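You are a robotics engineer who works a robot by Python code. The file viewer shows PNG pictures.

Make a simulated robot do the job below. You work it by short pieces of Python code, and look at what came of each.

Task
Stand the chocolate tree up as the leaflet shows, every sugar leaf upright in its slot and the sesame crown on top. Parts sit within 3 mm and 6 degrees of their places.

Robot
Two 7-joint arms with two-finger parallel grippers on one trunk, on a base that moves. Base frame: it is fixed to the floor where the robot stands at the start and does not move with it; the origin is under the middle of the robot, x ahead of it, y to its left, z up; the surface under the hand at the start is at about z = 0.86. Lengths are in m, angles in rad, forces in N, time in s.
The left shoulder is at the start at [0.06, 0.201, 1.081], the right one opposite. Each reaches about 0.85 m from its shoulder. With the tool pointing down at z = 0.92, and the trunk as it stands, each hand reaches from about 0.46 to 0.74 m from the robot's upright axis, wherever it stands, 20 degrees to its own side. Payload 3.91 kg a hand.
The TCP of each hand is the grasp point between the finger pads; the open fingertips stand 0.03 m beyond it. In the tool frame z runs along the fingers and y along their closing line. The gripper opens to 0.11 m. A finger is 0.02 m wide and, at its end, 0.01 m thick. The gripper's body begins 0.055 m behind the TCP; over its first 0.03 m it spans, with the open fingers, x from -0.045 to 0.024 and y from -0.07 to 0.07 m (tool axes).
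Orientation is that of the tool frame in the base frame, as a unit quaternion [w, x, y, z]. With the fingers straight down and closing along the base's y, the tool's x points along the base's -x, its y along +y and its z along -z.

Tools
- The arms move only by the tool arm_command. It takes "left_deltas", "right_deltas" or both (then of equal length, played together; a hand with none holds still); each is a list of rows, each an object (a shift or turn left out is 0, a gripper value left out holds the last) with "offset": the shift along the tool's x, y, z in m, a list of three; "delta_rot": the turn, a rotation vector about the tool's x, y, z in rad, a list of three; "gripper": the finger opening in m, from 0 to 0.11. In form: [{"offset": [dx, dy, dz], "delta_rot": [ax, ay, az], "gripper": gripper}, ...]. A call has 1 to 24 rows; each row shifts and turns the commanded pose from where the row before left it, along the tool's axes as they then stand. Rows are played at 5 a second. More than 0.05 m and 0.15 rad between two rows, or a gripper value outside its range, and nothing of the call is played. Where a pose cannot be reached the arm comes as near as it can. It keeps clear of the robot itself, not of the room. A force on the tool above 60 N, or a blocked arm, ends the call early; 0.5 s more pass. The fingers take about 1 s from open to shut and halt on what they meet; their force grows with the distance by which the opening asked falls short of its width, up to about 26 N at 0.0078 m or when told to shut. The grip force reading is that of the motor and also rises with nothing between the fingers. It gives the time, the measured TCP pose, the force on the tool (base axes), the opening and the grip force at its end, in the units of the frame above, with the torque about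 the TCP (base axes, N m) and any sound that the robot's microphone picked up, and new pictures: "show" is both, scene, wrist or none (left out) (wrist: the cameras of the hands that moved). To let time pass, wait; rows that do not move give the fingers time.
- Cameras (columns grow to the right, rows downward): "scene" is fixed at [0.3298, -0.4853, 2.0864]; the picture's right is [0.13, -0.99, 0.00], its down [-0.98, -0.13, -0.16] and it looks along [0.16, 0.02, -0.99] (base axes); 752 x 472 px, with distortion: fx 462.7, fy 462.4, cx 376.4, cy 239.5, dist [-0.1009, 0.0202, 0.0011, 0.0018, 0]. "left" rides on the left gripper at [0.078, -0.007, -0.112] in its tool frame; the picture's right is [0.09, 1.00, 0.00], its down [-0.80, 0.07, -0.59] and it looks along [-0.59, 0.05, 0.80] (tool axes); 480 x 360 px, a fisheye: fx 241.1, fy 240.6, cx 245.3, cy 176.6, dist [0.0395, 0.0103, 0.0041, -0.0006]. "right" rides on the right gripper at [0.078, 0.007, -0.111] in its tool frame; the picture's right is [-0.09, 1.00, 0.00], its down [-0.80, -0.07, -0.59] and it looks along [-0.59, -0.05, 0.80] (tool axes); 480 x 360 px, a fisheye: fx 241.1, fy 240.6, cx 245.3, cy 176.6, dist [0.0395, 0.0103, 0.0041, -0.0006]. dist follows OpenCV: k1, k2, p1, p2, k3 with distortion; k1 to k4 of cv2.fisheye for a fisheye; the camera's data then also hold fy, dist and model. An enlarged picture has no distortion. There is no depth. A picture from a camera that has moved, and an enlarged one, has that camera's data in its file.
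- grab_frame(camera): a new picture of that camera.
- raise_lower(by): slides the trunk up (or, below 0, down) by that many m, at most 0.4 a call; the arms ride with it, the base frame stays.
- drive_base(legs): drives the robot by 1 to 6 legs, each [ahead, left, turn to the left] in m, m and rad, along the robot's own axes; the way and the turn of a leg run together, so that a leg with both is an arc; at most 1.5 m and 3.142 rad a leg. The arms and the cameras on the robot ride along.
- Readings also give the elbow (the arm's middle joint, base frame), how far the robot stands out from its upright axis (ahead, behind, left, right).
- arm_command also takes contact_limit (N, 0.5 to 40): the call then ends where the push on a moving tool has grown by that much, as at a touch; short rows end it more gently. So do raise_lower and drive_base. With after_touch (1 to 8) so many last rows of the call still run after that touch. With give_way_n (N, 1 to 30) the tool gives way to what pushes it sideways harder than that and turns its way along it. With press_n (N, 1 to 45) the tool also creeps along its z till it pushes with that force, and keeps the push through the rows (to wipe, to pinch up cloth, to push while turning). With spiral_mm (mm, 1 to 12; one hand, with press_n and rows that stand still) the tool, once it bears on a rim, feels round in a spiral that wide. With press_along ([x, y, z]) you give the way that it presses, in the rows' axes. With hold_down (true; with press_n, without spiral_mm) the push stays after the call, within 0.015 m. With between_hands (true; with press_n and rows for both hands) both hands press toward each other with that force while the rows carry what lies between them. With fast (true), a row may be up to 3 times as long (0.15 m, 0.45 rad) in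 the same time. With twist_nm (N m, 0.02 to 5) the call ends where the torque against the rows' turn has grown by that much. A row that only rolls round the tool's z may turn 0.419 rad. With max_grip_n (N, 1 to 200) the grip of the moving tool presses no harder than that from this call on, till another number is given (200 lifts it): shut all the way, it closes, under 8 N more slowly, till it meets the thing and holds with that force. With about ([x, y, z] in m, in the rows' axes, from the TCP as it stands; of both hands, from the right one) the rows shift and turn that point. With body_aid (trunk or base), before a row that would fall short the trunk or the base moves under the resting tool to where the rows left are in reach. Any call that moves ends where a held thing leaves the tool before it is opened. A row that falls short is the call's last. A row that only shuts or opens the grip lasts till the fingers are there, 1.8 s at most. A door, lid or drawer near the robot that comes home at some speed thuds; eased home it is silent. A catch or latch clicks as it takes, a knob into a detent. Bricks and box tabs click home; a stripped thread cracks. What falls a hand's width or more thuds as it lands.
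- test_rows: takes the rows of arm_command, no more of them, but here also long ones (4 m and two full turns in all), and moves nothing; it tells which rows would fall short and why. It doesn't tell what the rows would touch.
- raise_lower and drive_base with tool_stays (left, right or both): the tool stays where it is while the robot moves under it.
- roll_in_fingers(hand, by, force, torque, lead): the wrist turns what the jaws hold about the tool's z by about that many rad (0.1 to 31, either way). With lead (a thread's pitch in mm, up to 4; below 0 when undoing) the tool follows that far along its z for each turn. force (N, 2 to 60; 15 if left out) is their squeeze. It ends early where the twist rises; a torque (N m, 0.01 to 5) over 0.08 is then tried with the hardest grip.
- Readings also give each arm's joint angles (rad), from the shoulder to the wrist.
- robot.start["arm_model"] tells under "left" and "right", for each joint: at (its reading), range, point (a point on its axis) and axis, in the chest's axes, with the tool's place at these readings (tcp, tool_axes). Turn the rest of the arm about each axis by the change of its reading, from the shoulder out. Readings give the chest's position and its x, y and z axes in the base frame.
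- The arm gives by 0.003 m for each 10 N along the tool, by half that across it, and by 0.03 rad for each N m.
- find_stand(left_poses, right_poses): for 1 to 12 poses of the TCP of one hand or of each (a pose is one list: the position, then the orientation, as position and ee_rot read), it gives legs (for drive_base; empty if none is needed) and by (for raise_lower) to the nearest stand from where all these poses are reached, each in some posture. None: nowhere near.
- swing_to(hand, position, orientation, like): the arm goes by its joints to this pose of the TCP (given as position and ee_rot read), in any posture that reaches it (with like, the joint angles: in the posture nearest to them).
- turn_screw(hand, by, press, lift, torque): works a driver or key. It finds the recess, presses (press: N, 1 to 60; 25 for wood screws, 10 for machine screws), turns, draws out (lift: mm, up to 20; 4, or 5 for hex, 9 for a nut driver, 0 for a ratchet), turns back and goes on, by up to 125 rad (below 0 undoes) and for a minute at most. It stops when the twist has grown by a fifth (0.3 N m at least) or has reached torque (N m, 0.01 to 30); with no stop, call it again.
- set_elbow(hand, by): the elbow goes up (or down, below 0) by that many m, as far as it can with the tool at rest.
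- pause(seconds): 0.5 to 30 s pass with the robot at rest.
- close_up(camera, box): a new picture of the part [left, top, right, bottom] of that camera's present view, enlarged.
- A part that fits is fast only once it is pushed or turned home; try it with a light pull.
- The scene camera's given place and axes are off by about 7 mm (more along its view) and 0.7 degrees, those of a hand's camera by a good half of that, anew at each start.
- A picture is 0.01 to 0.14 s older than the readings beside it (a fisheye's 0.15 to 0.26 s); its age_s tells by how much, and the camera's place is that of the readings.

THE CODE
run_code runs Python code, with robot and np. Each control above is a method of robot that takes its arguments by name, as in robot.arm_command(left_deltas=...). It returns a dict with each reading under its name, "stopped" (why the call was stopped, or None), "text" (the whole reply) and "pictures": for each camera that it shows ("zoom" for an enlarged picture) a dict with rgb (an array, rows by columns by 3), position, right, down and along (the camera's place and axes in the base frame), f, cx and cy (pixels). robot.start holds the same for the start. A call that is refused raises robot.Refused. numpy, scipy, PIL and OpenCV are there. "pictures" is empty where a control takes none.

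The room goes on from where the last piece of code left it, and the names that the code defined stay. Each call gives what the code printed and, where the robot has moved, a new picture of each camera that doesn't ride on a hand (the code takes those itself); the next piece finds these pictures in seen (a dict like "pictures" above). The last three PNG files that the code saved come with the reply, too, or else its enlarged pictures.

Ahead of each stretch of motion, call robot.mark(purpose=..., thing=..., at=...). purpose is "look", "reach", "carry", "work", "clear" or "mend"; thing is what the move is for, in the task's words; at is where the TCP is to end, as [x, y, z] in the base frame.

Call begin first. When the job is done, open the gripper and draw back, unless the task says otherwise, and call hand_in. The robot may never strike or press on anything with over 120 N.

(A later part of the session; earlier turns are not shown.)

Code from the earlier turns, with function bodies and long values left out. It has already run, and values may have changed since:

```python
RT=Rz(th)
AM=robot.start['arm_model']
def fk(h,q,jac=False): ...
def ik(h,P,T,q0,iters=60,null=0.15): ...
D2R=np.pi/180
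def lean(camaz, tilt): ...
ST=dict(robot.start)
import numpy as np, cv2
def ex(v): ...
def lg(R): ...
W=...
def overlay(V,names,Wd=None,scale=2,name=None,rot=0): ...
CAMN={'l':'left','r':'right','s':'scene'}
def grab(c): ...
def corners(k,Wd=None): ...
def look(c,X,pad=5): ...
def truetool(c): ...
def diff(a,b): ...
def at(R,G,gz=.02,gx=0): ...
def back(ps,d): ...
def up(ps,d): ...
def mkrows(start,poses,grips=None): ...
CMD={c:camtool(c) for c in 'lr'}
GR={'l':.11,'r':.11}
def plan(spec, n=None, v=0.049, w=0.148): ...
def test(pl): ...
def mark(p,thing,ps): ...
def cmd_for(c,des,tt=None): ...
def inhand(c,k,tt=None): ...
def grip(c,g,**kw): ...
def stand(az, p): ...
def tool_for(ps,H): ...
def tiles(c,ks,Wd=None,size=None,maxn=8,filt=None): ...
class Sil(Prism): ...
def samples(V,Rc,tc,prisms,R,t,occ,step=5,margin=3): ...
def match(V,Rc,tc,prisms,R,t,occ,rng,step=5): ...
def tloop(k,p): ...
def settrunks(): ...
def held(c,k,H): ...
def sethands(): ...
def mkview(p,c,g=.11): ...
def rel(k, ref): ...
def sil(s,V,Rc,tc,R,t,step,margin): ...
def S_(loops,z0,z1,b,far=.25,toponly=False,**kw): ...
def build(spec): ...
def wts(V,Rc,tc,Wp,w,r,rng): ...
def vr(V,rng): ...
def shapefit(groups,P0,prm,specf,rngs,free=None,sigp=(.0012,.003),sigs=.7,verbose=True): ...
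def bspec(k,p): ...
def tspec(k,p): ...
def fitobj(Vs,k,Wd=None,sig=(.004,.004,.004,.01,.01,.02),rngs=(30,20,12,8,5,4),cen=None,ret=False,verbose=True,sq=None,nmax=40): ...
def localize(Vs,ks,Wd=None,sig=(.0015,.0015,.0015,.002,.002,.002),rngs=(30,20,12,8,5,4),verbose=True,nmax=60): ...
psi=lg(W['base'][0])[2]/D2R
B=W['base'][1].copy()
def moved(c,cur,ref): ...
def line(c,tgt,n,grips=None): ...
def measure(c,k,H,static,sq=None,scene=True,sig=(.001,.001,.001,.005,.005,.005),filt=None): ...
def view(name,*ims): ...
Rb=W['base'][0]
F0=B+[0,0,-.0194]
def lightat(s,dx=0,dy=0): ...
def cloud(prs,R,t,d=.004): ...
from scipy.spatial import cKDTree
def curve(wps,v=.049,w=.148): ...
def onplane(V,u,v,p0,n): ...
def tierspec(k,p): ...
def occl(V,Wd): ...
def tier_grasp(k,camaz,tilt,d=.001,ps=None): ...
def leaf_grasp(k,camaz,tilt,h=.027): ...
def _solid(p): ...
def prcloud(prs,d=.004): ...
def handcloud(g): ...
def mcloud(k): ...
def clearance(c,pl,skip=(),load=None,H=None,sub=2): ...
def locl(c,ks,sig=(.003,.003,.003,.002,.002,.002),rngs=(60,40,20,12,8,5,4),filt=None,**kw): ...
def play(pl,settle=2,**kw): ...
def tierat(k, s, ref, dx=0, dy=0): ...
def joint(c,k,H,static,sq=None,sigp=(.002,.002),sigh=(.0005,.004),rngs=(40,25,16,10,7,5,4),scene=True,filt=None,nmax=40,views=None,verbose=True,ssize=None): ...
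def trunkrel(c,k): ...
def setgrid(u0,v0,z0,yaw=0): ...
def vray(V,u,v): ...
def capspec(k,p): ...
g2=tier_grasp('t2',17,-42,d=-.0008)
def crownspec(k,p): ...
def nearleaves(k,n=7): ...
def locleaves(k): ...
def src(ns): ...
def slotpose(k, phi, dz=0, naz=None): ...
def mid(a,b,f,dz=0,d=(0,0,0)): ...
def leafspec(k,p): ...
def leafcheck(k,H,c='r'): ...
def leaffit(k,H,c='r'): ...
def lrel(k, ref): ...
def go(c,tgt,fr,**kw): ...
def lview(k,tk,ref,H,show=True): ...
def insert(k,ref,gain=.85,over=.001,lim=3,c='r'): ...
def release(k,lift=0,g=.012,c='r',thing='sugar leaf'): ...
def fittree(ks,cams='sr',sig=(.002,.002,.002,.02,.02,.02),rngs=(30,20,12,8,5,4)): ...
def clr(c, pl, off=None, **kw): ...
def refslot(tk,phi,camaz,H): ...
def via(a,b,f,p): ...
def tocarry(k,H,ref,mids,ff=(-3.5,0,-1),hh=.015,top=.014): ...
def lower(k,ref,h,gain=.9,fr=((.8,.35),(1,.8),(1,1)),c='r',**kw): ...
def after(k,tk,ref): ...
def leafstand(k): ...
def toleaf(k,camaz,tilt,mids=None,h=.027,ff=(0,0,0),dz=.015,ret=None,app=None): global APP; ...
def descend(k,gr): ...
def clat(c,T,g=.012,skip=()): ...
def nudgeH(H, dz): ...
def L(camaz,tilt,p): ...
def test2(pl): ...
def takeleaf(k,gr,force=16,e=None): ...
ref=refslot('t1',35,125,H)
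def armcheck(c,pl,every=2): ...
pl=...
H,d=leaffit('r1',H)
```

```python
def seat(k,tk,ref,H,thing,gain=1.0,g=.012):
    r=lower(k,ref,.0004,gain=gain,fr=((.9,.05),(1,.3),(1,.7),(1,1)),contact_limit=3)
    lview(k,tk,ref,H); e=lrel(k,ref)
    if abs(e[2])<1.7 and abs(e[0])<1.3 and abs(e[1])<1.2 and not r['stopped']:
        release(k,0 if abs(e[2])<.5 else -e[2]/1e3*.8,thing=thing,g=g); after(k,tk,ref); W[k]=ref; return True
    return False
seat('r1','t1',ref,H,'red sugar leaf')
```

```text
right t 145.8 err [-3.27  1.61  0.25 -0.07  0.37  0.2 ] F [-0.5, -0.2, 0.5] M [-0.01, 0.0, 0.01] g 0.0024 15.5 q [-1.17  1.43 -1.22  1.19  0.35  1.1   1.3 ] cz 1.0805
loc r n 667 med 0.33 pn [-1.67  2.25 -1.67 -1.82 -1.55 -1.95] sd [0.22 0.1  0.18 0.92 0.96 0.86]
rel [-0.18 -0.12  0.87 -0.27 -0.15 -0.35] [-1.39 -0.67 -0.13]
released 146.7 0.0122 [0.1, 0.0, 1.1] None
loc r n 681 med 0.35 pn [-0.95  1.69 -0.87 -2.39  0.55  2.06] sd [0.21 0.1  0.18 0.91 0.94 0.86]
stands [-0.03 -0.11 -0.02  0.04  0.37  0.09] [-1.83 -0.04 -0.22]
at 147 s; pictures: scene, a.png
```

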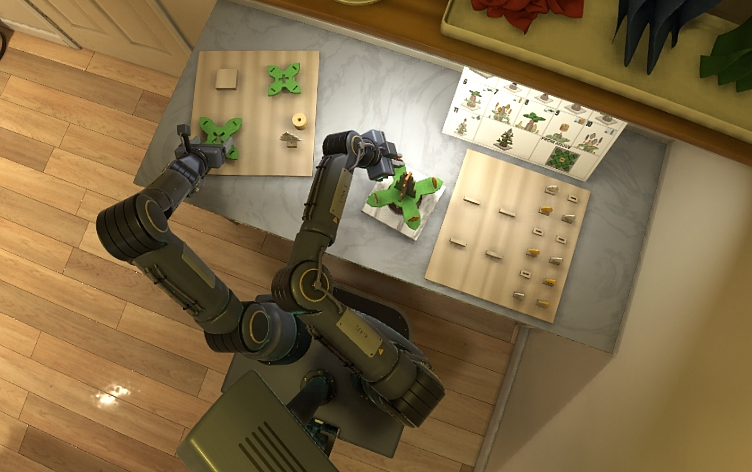

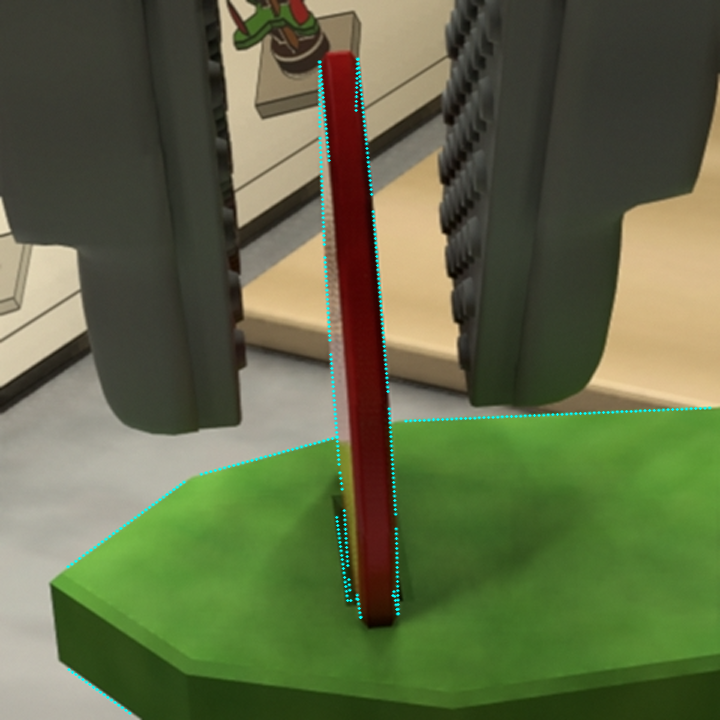

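```python
def seqcheck(c,seq,q=None):
    h=CAMN[c]; q=np.array(q if q is not None else ST[h+'_joint angles']); Rc=RT.T@np.array(ST['chest axes']).T; cc=RT.T@np.array(ST['chest position']); rg=np.array(AM[h]['range']); p0,T0,_=fk(h,q); prev=[Rc@T0,Rc@p0+cc]
    for n,ps in seq:
        mm=9
        for f in np.linspace(0,1,13)[1:]:
            m=mid(prev,ps,f,.06*np.sin(np.pi*f)); q,e,pt=ik(h,Rc.T@(m[1]-cc),Rc.T@m[0],q,iters=14 if f<1 else 30,null=.05); mm=min(mm,np.minimum(q-rg[:,0],rg[:,1]-q).min())
        mg=np.minimum(q-rg[:,0],rg[:,1]-q); prev=ps; print(f'{n:10s} err {e*1000:5.1f} margin {mg.min():.2f} j{mg.argmin()+1} path {mm:.2f}',q.round(2),'elbow',(Rc@pt[3]+cc).round(2))
    return q
def PL(s,r_,phi,camaz,tl): return at(lean(camaz,tl),F0+[r_*np.cos(phi*D2R),r_*np.sin(phi*D2R),s+.025],.022)
print(AM['right']['range'])
tl=25
q=seqcheck('r',[('y1',leaf_grasp('y1',90,tl)),('350',PL(.129,.06,350,80,tl)),('y2',leaf_grasp('y2',90,tl)),('170',PL(.129,.06,170,80,tl)),('y3',leaf_grasp('y3',90,tl)),('80',PL(.129,.06,80,170,tl)),('y4',leaf_grasp('y4',90,tl)),('260',PL(.129,.06,260,170,tl)),
 ('w1',leaf_grasp('w1',90,tl)),('35',PL(.1895,.044,35,125,tl)),('w2',leaf_grasp('w2',90,tl)),('215',PL(.1895,.044,215,125,tl)),('w3',leaf_grasp('w3',270,tl)),('125',PL(.1895,.044,125,215,tl)),('w4',leaf_grasp('w4',270,tl)),('305',PL(.1895,.044,305,215,tl))])
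print()
q=seqcheck('r',[('y1',leaf_grasp('y1',90,tl)),('80',PL(.129,.06,80,170,tl)),('y2',leaf_grasp('y2',270,tl)),('350',PL(.129,.06,350,260,tl)),('y3',leaf_grasp('y3',270,tl)),('170',PL(.129,.06,170,260,tl)),('y4',leaf_grasp('y4',270,tl)),('260',PL(.129,.06,260,170,tl))])
```

```text
[[-2.25147, 2.25147], [-1.46608, 2.05949], [-2.56563, 2.56563], [0.03491, 2.6529], [-2.86234, 2.86234], [-2.00713, 2.00713], [-3.00197, 3.00197]]
y1         err   0.0 margin 0.84 j2 path 0.68 [-0.32  1.22 -1.17  1.12  0.35  0.97  1.18] elbow [ 0.57 -0.47  1.22]
350        err   0.0 margin 0.35 j6 path 0.35 [-0.86  1.28 -1.13  0.82  0.3   1.66  1.9 ] elbow [ 0.48 -0.33  1.26]
y2         err   0.0 margin 0.97 j4 path 0.43 [-0.48  0.96 -1.1   1.68  0.12  0.63  1.22] elbow [ 0.52 -0.47  1.31]
170        err   0.0 margin 0.52 j6 path 0.52 [-1.24  1.14 -1.16  1.36  0.27  1.48  1.95] elbow [ 0.37 -0.3   1.31]
y3         err   0.0 margin 0.84 j4 path 0.59 [-0.34  0.8  -1.1   1.81  0.01  0.48  1.12] elbow [ 0.5  -0.53  1.33]
80         err   0.0 margin 1.08 j4 path 0.72 [-1.12  0.79 -0.71  1.58 -0.14  0.77  0.81] elbow [ 0.37 -0.4   1.38]
y4         err   0.0 margin 0.64 j4 path 0.57 [-0.37  0.68 -1.12  2.01 -0.18  0.36  1.21] elbow [ 0.47 -0.54  1.35]
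260        err   0.0 margin 0.80 j4 path 0.57 [-1.04  0.53 -0.76  1.85 -0.3   0.64  0.71] elbow [ 0.36 -0.49  1.41]
w1         err   0.0 margin 0.67 j4 path 0.67 [-0.11  1.26 -0.91  0.7   0.09  1.16  1.35] elbow [ 0.59 -0.53  1.19]
35         err   0.0 margin 0.69 j6 path 0.69 [-1.08  0.97 -0.88  1.15 -0.06  1.32  1.38] elbow [ 0.4  -0.36  1.34]
w2         err   0.0 margin 0.96 j2 path 0.72 [-0.1   1.1  -0.92  1.01  0.06  0.95  1.23] elbow [ 0.57 -0.55  1.23]
215        err   0.0 margin 0.83 j6 path 0.83 [-1.28  0.76 -0.97  1.54 -0.15  1.18  1.42] elbow [ 0.34 -0.4   1.39]
w3         err   0.0 margin 0.62 j7 path 0.62 [ 0.53  0.81 -0.29  1.07  0.28  1.36 -2.39] elbow [ 0.48 -0.72  1.26]
125        err   0.0 margin 0.95 j4 path 0.72 [-0.76  0.4  -0.27  1.71 -0.2   0.79 -0.03] elbow [ 0.37 -0.55  1.4 ]
w4         err   0.0 margin 0.52 j7 path 0.52 [ 0.52  0.48 -0.3   1.71  0.23  1.05 -2.49] elbow [ 0.4  -0.7   1.34]
305        err   0.0 margin 1.05 j4 path 0.68 [-0.47  0.4  -0.15  1.6  -0.17  0.83 -0.25] elbow [ 0.39 -0.58  1.39]

y1         err   0.0 margin 0.84 j2 path 0.68 [-0.32  1.22 -1.17  1.12  0.35  0.97  1.18] elbow [ 0.57 -0.47  1.22]
80         err   0.0 margin 1.04 j1 path 0.91 [-1.22  0.86 -0.87  1.58  0.06  0.77  0.66] elbow [ 0.36 -0.37  1.37]
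y2         err   0.0 margin 0.74 j7 path 0.74 [ 0.48  0.71 -0.16  1.3   0.19  1.2  -2.26] elbow [ 0.46 -0.71  1.29]
350        err   0.0 margin 0.96 j6 path 0.81 [-0.23  0.69 -0.02  1.32  0.09  1.04 -1.24] elbow [ 0.48 -0.57  1.34]
y3         err   0.0 margin 0.66 j7 path 0.66 [ 0.77  0.65  0.03  1.31  0.05  1.24 -2.34] elbow [ 0.42 -0.75  1.28]
170        err   0.0 margin 0.86 j4 path 0.75 [-0.1   0.44  0.3   1.79 -0.1   0.83 -0.98] elbow [ 0.41 -0.62  1.37]
y4         err   0.0 margin 0.63 j7 path 0.63 [ 0.96  0.55  0.18  1.5  -0.03  1.17 -2.37] elbow [ 0.37 -0.76  1.3 ]
260        err   0.0 margin 0.80 j4 path 0.65 [-0.27  0.43  0.24  1.85 -0.92  0.87  1.19] elbow [ 0.41 -0.6   1.38]
at 147 s; pictures: none, as the robot has not moved
```

```python
Vt=locl('l',['t2']); print(diff(truetool('l'),back(g2,.035)))
tg2=cmd_for('l',g2); print(diff(tg2,g2), GR)
V=look('l',corners('t2'),pad=20); view('a',overlay(V,['t2'],scale=2))
gr=leaf_grasp('y1',90,25); ff=(-1.5,2,-1); grc=[gr[0],gr[1]-np.array(ff)/1e3]; APP=np.array([0,0,1.])
a=[back(CMD['r'],.025),back(CMD['r'],.048)]
specr=(a+[L(108,30,(.80,-.30,1.05)),L(96,27,(.825,-.45,1.045)),L(90,25,(.812,-.68,1.0)),up(grc,.06),up(grc,.032)],.016,(.3,.6))
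pl=plan({'r':specr}); test(pl); clr('r',pl,off=ff); armcheck('r',pl)
```

```text
loc l n 875 med 0.42 pn [-0.11  0.53 -1.4  -0.21 -0.54  0.12] sd [0.3  0.31 0.2  1.62 1.69 0.77]
[ 1.61  1.77  0.84  0.15 -0.44 -0.17]
[-1.61 -1.77 -0.84 -0.15  0.44  0.17] {'l': 0.08, 'r': 0.012}
17 rows: every row is in reach
r 17 r1:3 r1:4 r1:21 r1:33 r1:34 r1:37 light:31 light:32 light:52 - - - - y1:53 y1:30 y1:13 y1:8
arm axis to tree 0.106 shelf 0.094 wall 0.361; joint margin 0.41 (j6) ikerr 0.0000 q [-0.34  1.19 -1.22  1.09  0.36  1.04  1.15] elbow [ 0.57 -0.47  1.24]
at 147 s; pictures: scene, a.png
```

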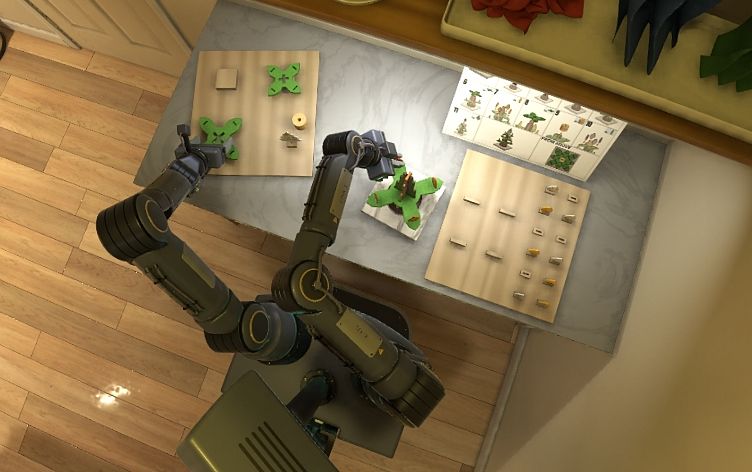

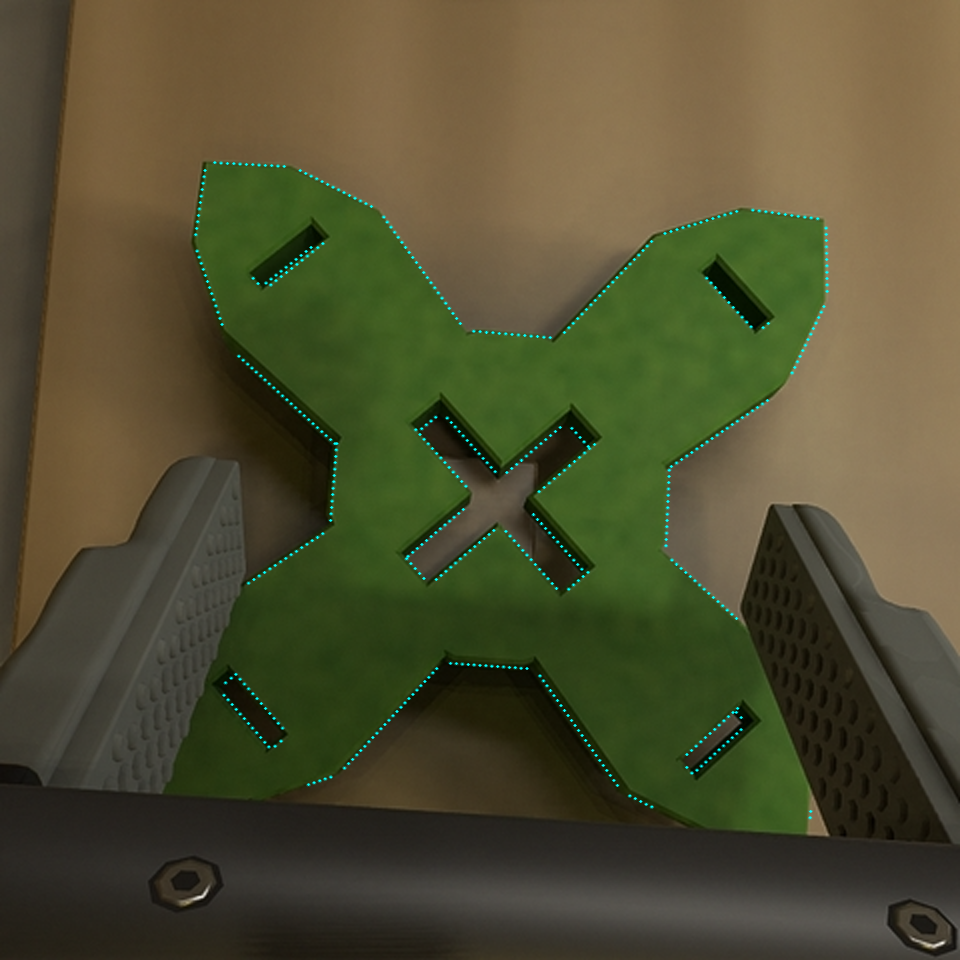

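```python
def addhand(pl,c,ps,g=None,where='end'):
    n=len(next(iter(pl.values()))[0]); pad=n-len(ps)
    P=([CMD[c]]*pad+ps) if where=='end' else (ps+[ps[-1]]*pad)
    G=None if g is None else (np.r_[[GR[c]]*pad,g] if where=='end' else np.r_[g,[g[-1]]*pad])
    pl[c]=(mkrows(CMD[c],P,G),P,G); return pl
pl=addhand(pl,'l',[back(tg2,d) for d in (.029,.018,.007,0)])
clr('l',{'l':(None,pl['l'][1][-4:],None)},off=(1.6,1.8,.8))
mark('reach','middle tier',g2); r=play(pl)
Vt=locl('l',['t2']); print(diff(truetool('l'),g2))
Vt=locleaves('y1'); print(diff(truetool('r'),up(gr,.032)))
V=look('l',corners('t2'),pad=20); V2=look('r',corners('y1'),pad=40); view('a',overlay(V,['t2'],scale=1.5),overlay(V2,['y1'],scale=1.5,rot=2))
```

```text
l 4 t2:12 t2:4 t2:4 t2:4
right t 151.3 err [-2.12 -1.45 -0.32 -0.29  0.12  0.16] F [0.0, 1.0, 0.3] M [0.02, -0.02, -0.03] g 0.0161 0.1 q [-0.36  1.21 -1.28  1.12  0.42  1.04  1.11] cz 1.0815
left t 151.3 err [ 0.87  1.51  1.96 -0.01 -0.29 -0.4 ] F [0.0, -0.3, -0.1] M [-0.02, 0.01, 0.0] g 0.0803 0.0 q [ 0.37  0.53 -0.44  1.88  2.06  0.29  0.7 ] cz 1.0815
loc l n 939 med 0.48 pn [ 0.96  1.33 -2.07 -0.2  -0.44  1.36] sd [0.27 0.26 0.2  1.56 1.79 0.76]
[-0.22  0.86  0.21 -0.17  0.13 -0.16]
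loc r n 886 med 0.48 pn [-0.74  2.69 -1.4  -0.08  1.6   0.61] sd [0.14 0.27 0.34 2.06 0.85 0.5 ]
[-1.04 -0.69 -0.42 -0.29  0.21  0.19]
at 151 s; pictures: scene, a.png
```

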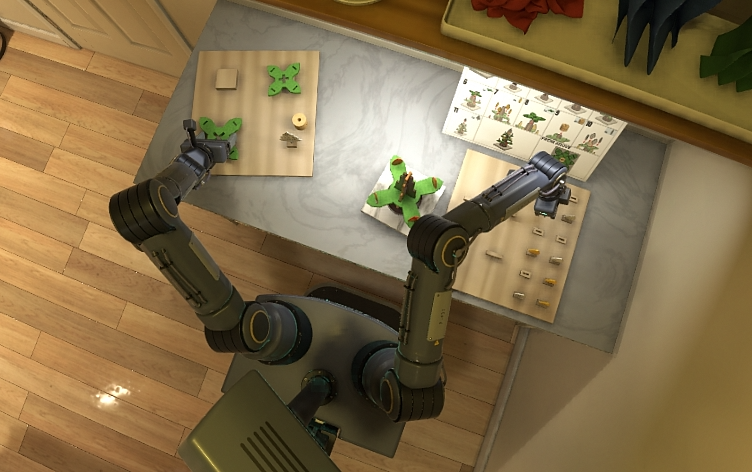

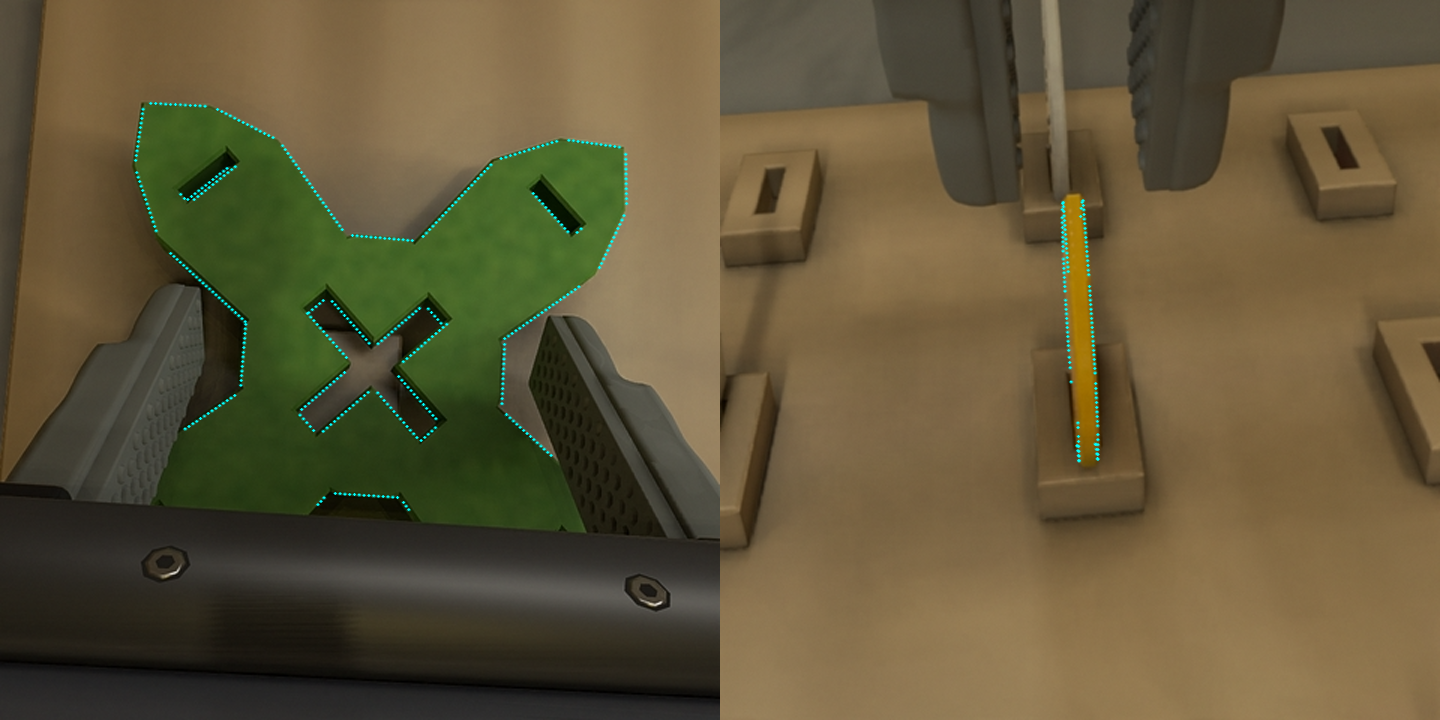

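```python
r=grip('l',0,max_grip_n=26)
H2=inhand('l','t2'); print(H2)
grab('s'); sethands()
H2,vs=joint('l','t2',H2,[],sq=[np.sqrt(.5),-np.sqrt(.5),0],sigh=(.001,.01))
print(H2,W['t2'][1],lg(W['t2'][0])/D2R)
V=look('l',corners('t2'),pad=10); Vs=look('s',corners('t2'),pad=3); view('a',overlay(V,['t2'],scale=1.5),overlay(Vs,['t2'],scale=1.5))
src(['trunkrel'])
```

```text
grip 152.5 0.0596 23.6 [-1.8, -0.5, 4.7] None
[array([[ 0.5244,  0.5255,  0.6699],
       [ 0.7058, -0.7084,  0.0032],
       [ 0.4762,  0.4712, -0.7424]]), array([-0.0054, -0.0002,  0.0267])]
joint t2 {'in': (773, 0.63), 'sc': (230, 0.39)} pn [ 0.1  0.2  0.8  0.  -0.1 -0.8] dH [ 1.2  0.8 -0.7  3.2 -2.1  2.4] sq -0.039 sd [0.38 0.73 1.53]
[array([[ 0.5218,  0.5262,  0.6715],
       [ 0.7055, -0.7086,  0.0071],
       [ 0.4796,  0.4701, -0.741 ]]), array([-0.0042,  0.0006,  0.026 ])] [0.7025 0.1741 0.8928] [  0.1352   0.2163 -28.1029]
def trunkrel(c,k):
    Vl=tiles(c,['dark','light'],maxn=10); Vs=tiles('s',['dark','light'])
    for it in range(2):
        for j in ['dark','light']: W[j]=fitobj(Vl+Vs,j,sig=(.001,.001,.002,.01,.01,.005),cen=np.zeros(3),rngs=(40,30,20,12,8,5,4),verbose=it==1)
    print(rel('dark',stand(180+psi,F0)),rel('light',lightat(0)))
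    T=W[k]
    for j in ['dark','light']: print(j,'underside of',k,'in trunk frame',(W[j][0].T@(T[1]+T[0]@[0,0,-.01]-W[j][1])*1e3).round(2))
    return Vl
at 153 s; pictures: scene
```

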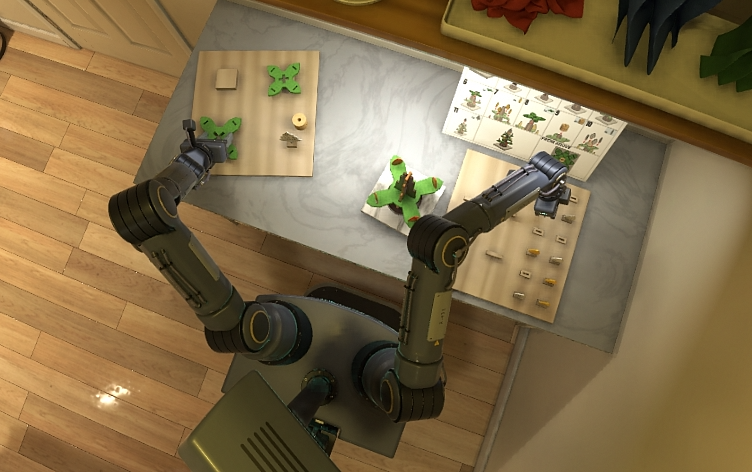

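```python
ref2=tierat('t2',.224,-99.7); hov=tool_for(ref2,H2); c0=CMD['l']; print(hov, diff(hov,[lean(psi-45,-42),hov[1]]))
a=[up(c0,.012),up(c0,.035)]
pl=plan({'l':(a+[via(c0,hov,.2,(.695,.09,1.05)),via(c0,hov,.65,(.70,-.15,1.15)),via(c0,hov,.95,hov[1]+[0,.045,.022]),hov],None)})
test(pl); clr('l',pl,off=(0,0,0),load='t2',H=H2); armcheck('l',pl)
view('a',overlay(look('l',corners('t2'),pad=10),['t2'],scale=2))
```

```text
[array([[ 0.431 , -0.8171,  0.3828],
       [-0.6028, -0.5764, -0.5517],
       [ 0.6715,  0.0071, -0.741 ]]), array([ 0.7055, -0.3515,  1.1346])] [ 0.    0.    0.   -0.38  0.23 -0.13]
17 rows: every row is in reach
l 17 table:22 table:40 - - - - - - - - - - dark:35 dark:35 dark:28 dark:17 light:13
arm axis to tree 0.173 shelf 0.242 wall 0.753; joint margin 0.43 (j7) ikerr 0.0000 q [-0.82  0.43 -0.46  1.71  0.47  0.61  2.22] elbow [ 0.37 -0.11  1.41]
at 153 s; pictures: scene, a.png
```

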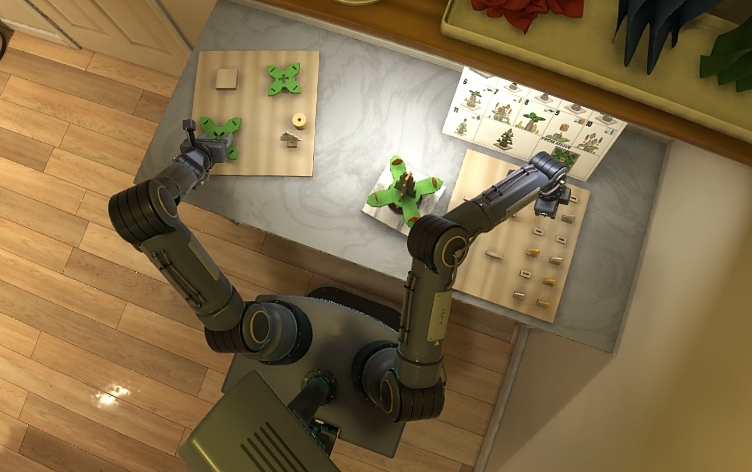

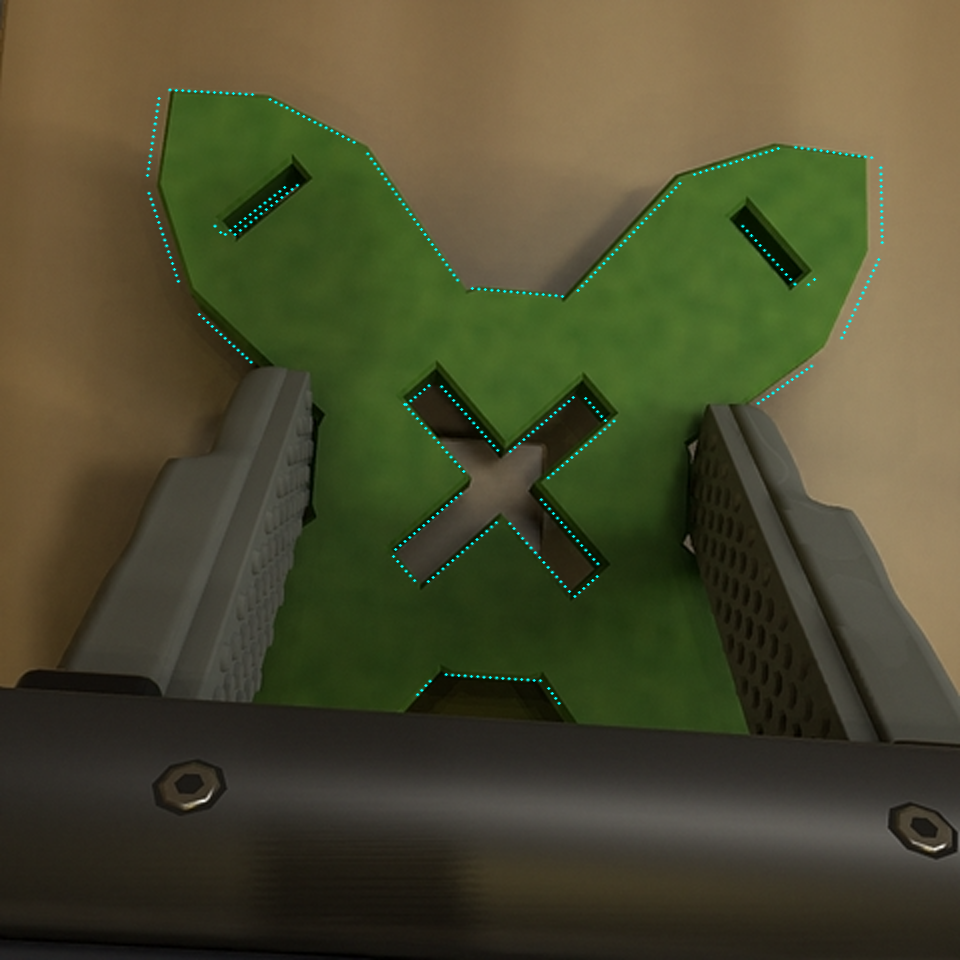

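```python
mark('carry','middle tier',tool_for(tierat('t2',.1191,-99.7),H2)); r=play(pl)
SQ2=[np.sqrt(.5),-np.sqrt(.5),0]
held('l','t2',H2); sethands()
H2,vs=joint('l','t2',H2,['t1','base'],sq=SQ2,sigh=(.0007,.01))
print(rel('t2',tierat('t2',0,-99.7)))
Vl=trunkrel('l','t2')
V=look('l',corners('t2'),pad=10); Vs=look('s',corners('t2'),pad=3); view('a',overlay(V,['t2','dark','light','t1'],scale=2)); view('b',overlay(Vs,['t2','dark','light','t1'],scale=2))
```

```text
left t 157.2 err [-2.74  0.89 -0.87 -0.05 -0.14  0.01] F [-0.1, 0.2, -1.4] M [0.02, 0.04, 0.02] g 0.0594 23.4 q [-0.8   0.4  -0.44  1.72  0.44  0.6   2.24] cz 1.0805
joint t2 {'st': (53, 0.7), 'in': (784, 0.77), 'sc': (262, 0.46)} pn [ 1.3 -1.2 -0.4 -3.2 -2.1  1.4] dH [ 0.3 -0.9 -0.3 -8.7 -2.  -3.9] sq -0.037 sd [0.21 0.07 0.69]
[ -0.66   0.01 224.37  -0.47   0.15  -0.1 ]
dark {'l': (32, 0.41), 's': (24, 0.19)} d [ 0.12 -0.05  0.21] [-0.05 -0.03  0.02] sd [0.5  0.16 0.45] [0.07 0.14 0.17] 
light {'l': (43, 0.06), 's': (23, 0.16)} d [ 0.32 -0.04 -0.12] [-0.01 -0.1  -0.08] sd [0.53 0.19 0.21] [0.06 0.17 0.17] 
[ 0.08 -0.82  3.42 -0.31 -0.09  0.04] [ 1.62  0.45 -4.46  0.13 -0.27 -0.09]
dark underside of t2 in trunk frame [220.96  -0.44   0.41]
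light underside of t2 in trunk frame [228.84   1.23   0.01]
at 157 s; pictures: scene, a.png, b.png
```

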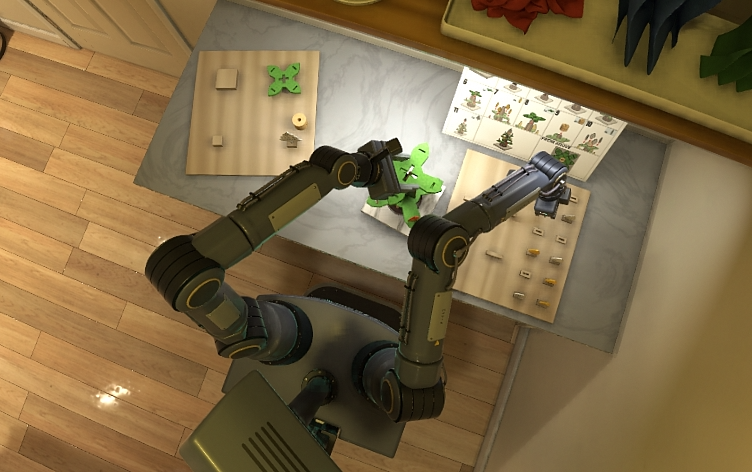

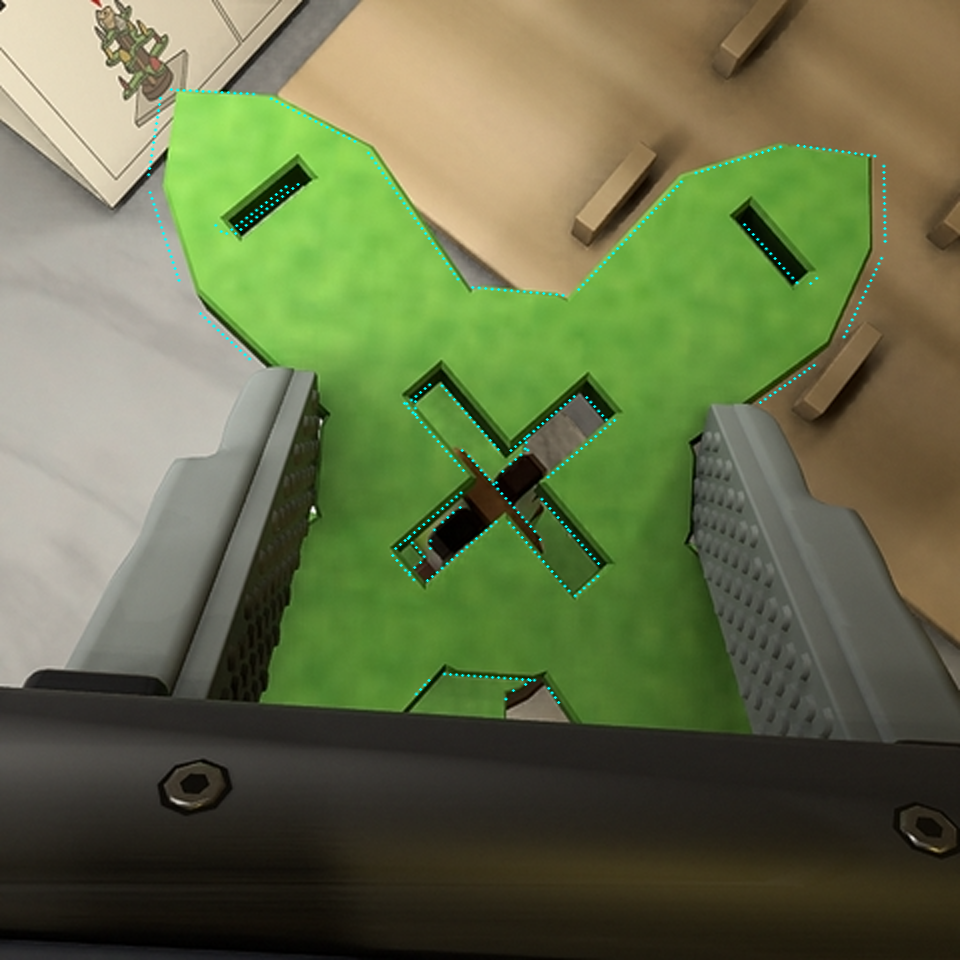

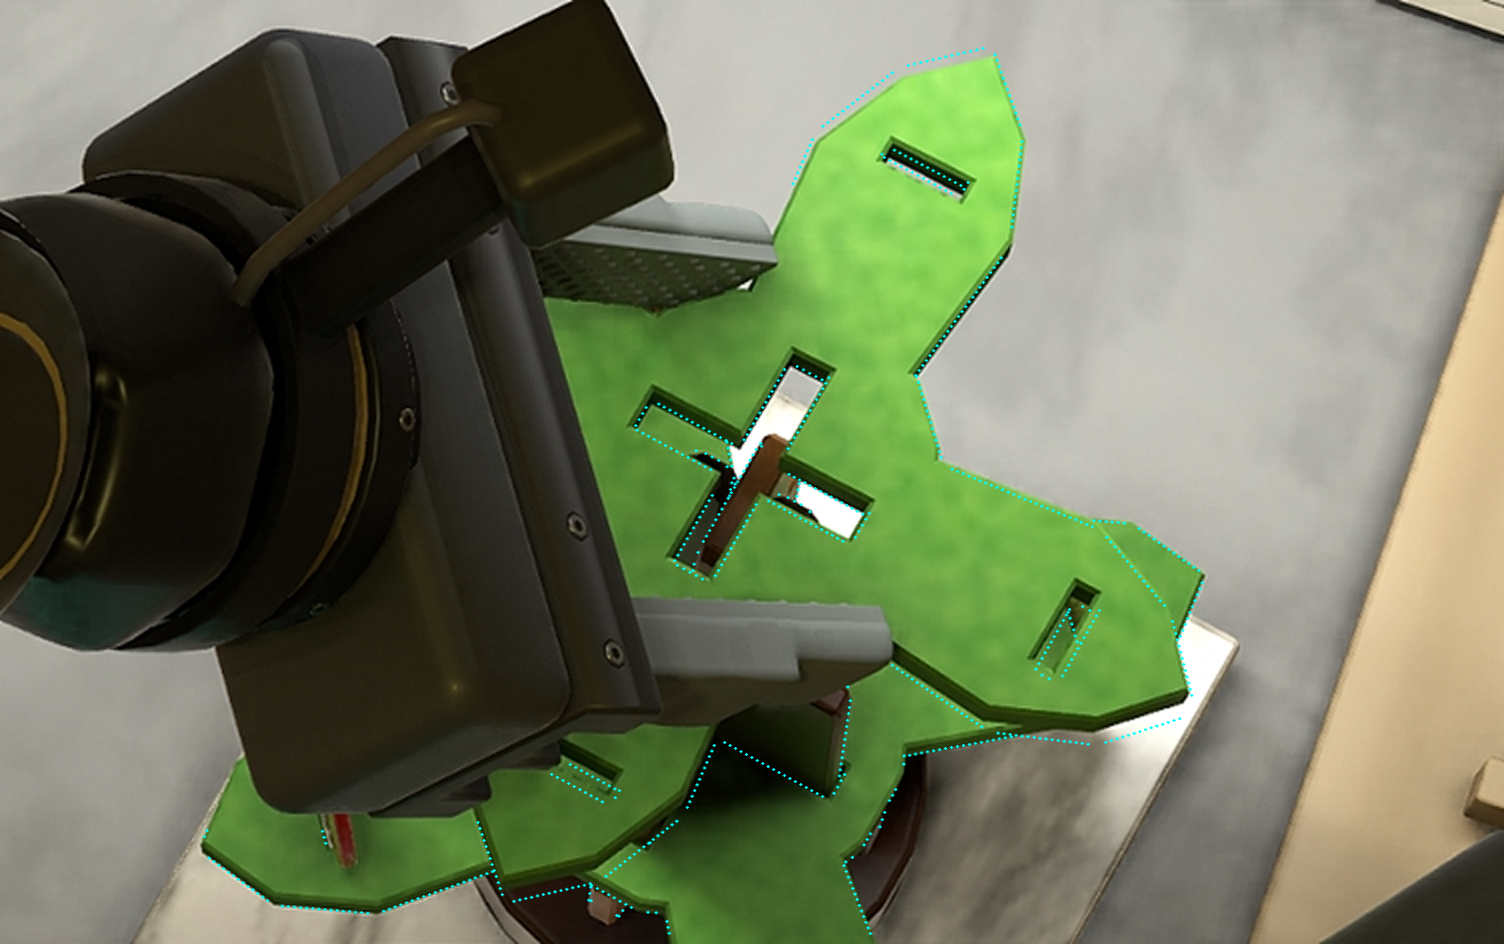

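```python
def trunkrel(c,k,reset=True):
    if reset: W['dark']=stand(180+psi,F0); W['light']=lightat(0)
    top=lambda P:P[:,2]>W[k][1][2]-.07
    Vl=tiles(c,['dark','light'],maxn=10); Vs=tiles('s',['dark','light'])
    for j in ['dark','light']: W[j]=fitobj(Vl+Vs,j,sig=(.0004,.0004,.0001,.005,.005,.005),cen=np.zeros(3),rngs=(20,12,8,5,4),verbose=False)
    T=W[k]
    for j,nom in [('dark',stand(180+psi,F0)),('light',lightat(0))]: print(j,rel(j,nom),'underside of',k,'in trunk frame',(W[j][0].T@(T[1]+T[0]@[0,0,-.01]-W[j][1])*1e3).round(2))
    return Vl
Vl=trunkrel('l','t2')
X=np.array([W['t2'][1]+[a,b,-.015] for a in(-.02,.02) for b in(-.02,.02)])
V=look('l',X,pad=2); Vs=look('s',X,pad=0); view('a',overlay(V,['t2','dark','light'],scale=2),overlay(Vs,['t2','dark','light'],scale=1.4))
```

```text
dark [ 0.32 -0.86  0.   -0.29 -0.06  0.07] underside of t2 in trunk frame [224.37  -0.35   0.76]
light [ 0.18 -0.14  0.01 -0.26 -0.04  0.04] underside of t2 in trunk frame [224.36   0.71   0.95]
at 157 s; pictures: none, as the robot has not moved
```

```python
view('a',overlay(V,['t2','dark','light'],scale=2)); view('b',overlay(Vs,['t2','dark','light'],scale=2))
```

```text
at 157 s; pictures: a.png, b.png
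```

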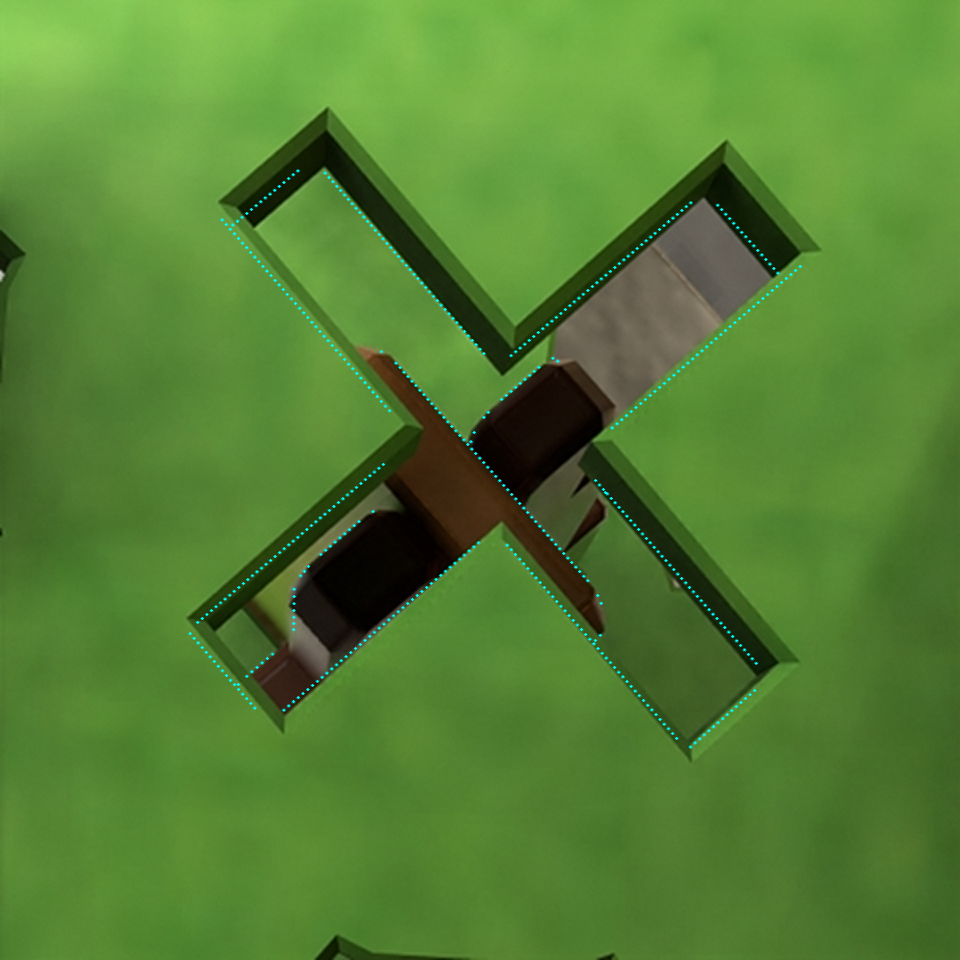

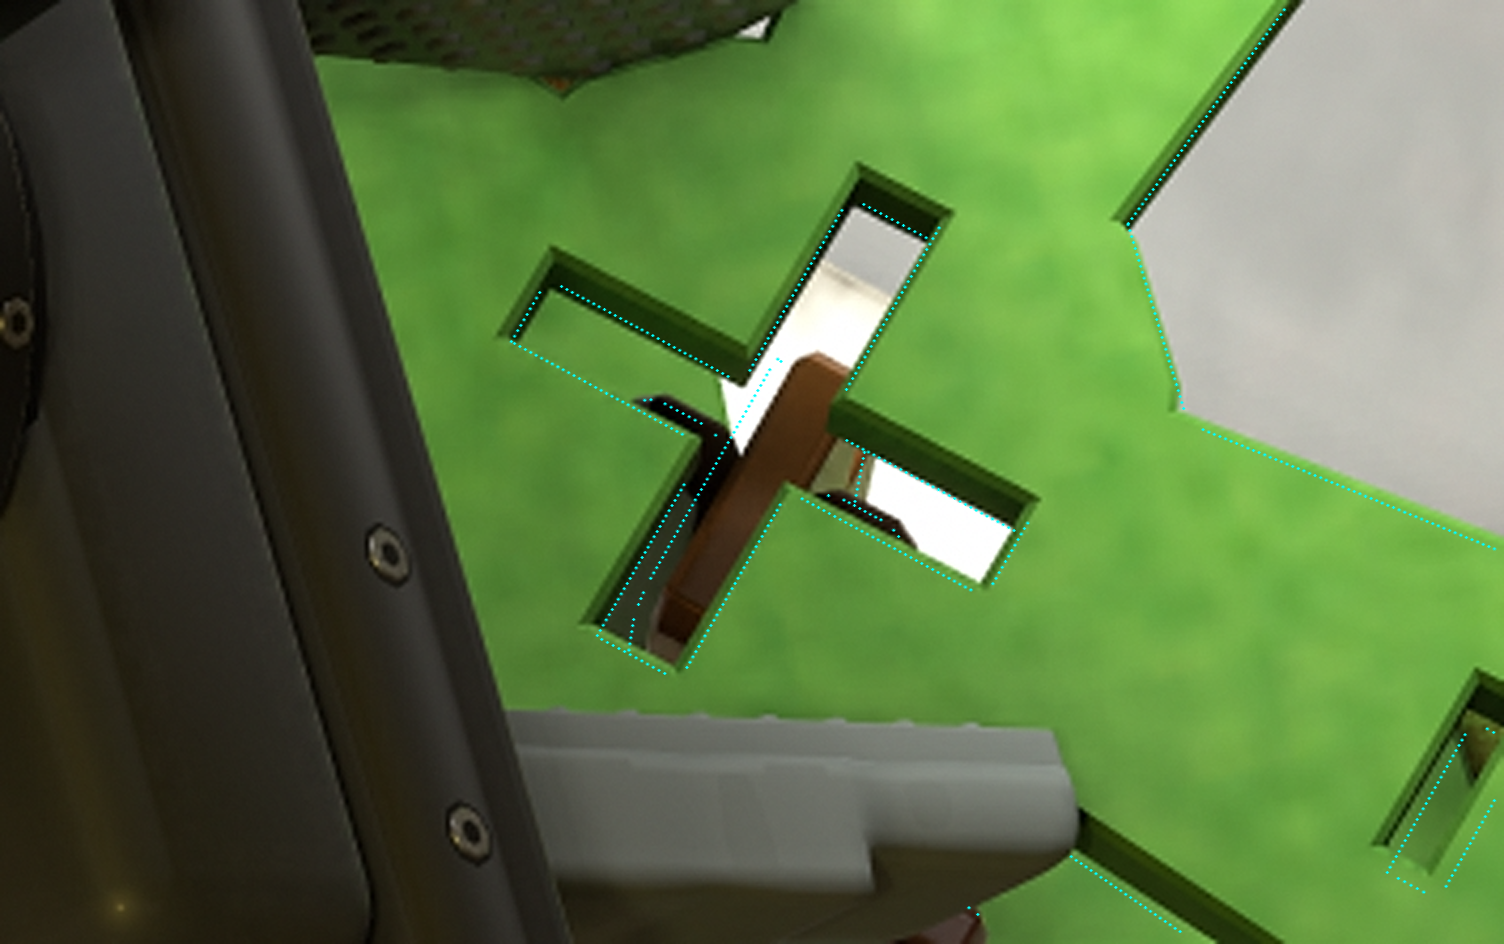

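```python
def shift(c,d,rot=(0,0,0),about=None):
    E=ex(Rb@np.array(rot)*D2R); a=CMD[c]; p=about if about is not None else a[1]
    return [E@a[0],a[1]+(E-np.eye(3))@(a[1]-p)+Rb@np.array(d)/1e3]
r=go('l',shift('l',(1.2,.4,-9.5),(.3,-.1,.1),W['t2'][1]),[(.6,.4),(1,.8),(1,1)])
def tierview(k,H,sq,az,static,r_=.02):
    held('l',k,H); sethands(); H,vs=joint('l',k,H,static,sq=sq,sigh=(.0003,.004)); print(rel(k,tierat(k,0,az))); trunkrel('l',k)
    X=np.array([W[k][1]+[a,b,-.008] for a in(-r_,r_) for b in(-r_,r_)])
    V=look('l',X,pad=2); Vs=look('s',X,pad=0); view('a',overlay(V,[k,'dark','light'],scale=2)); view('b',overlay(Vs,[k,'dark','light'],scale=2)); return H
H2=tierview('t2',H2,SQ2,-99.7,['t1','base'])
```

```text
left t 158.3 err [-2.49  0.22  0.91  0.34 -0.23 -0.16] F [-0.4, -0.1, -0.6] M [0.0, 0.01, -0.04] g 0.0594 23.1 q [-0.79  0.42 -0.43  1.74  0.44  0.58  2.23] cz 1.0805
joint t2 {'st': (76, 0.78), 'in': (772, 0.53), 'sc': (258, 0.51)} pn [ 1.6 -1.3 -0.7  0.1 -0.   2. ] dH [ 0.1 -0.1 -0.  -0.1 -1.1  0.4] sq -0.037 sd [0.15 0.07 0.43]
[  0.9    0.33 216.21   0.44   0.22  -0.15]
dark [ 0.11 -0.37  0.03  0.03  0.12  0.06] underside of t2 in trunk frame [216.18   0.9   -0.31]
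light [ 0.22 -0.03 -0.08  0.07  0.11 -0.02] underside of t2 in trunk frame [216.28  -0.23  -0.7 ]
at 158 s; pictures: scene, a.png, b.png
```

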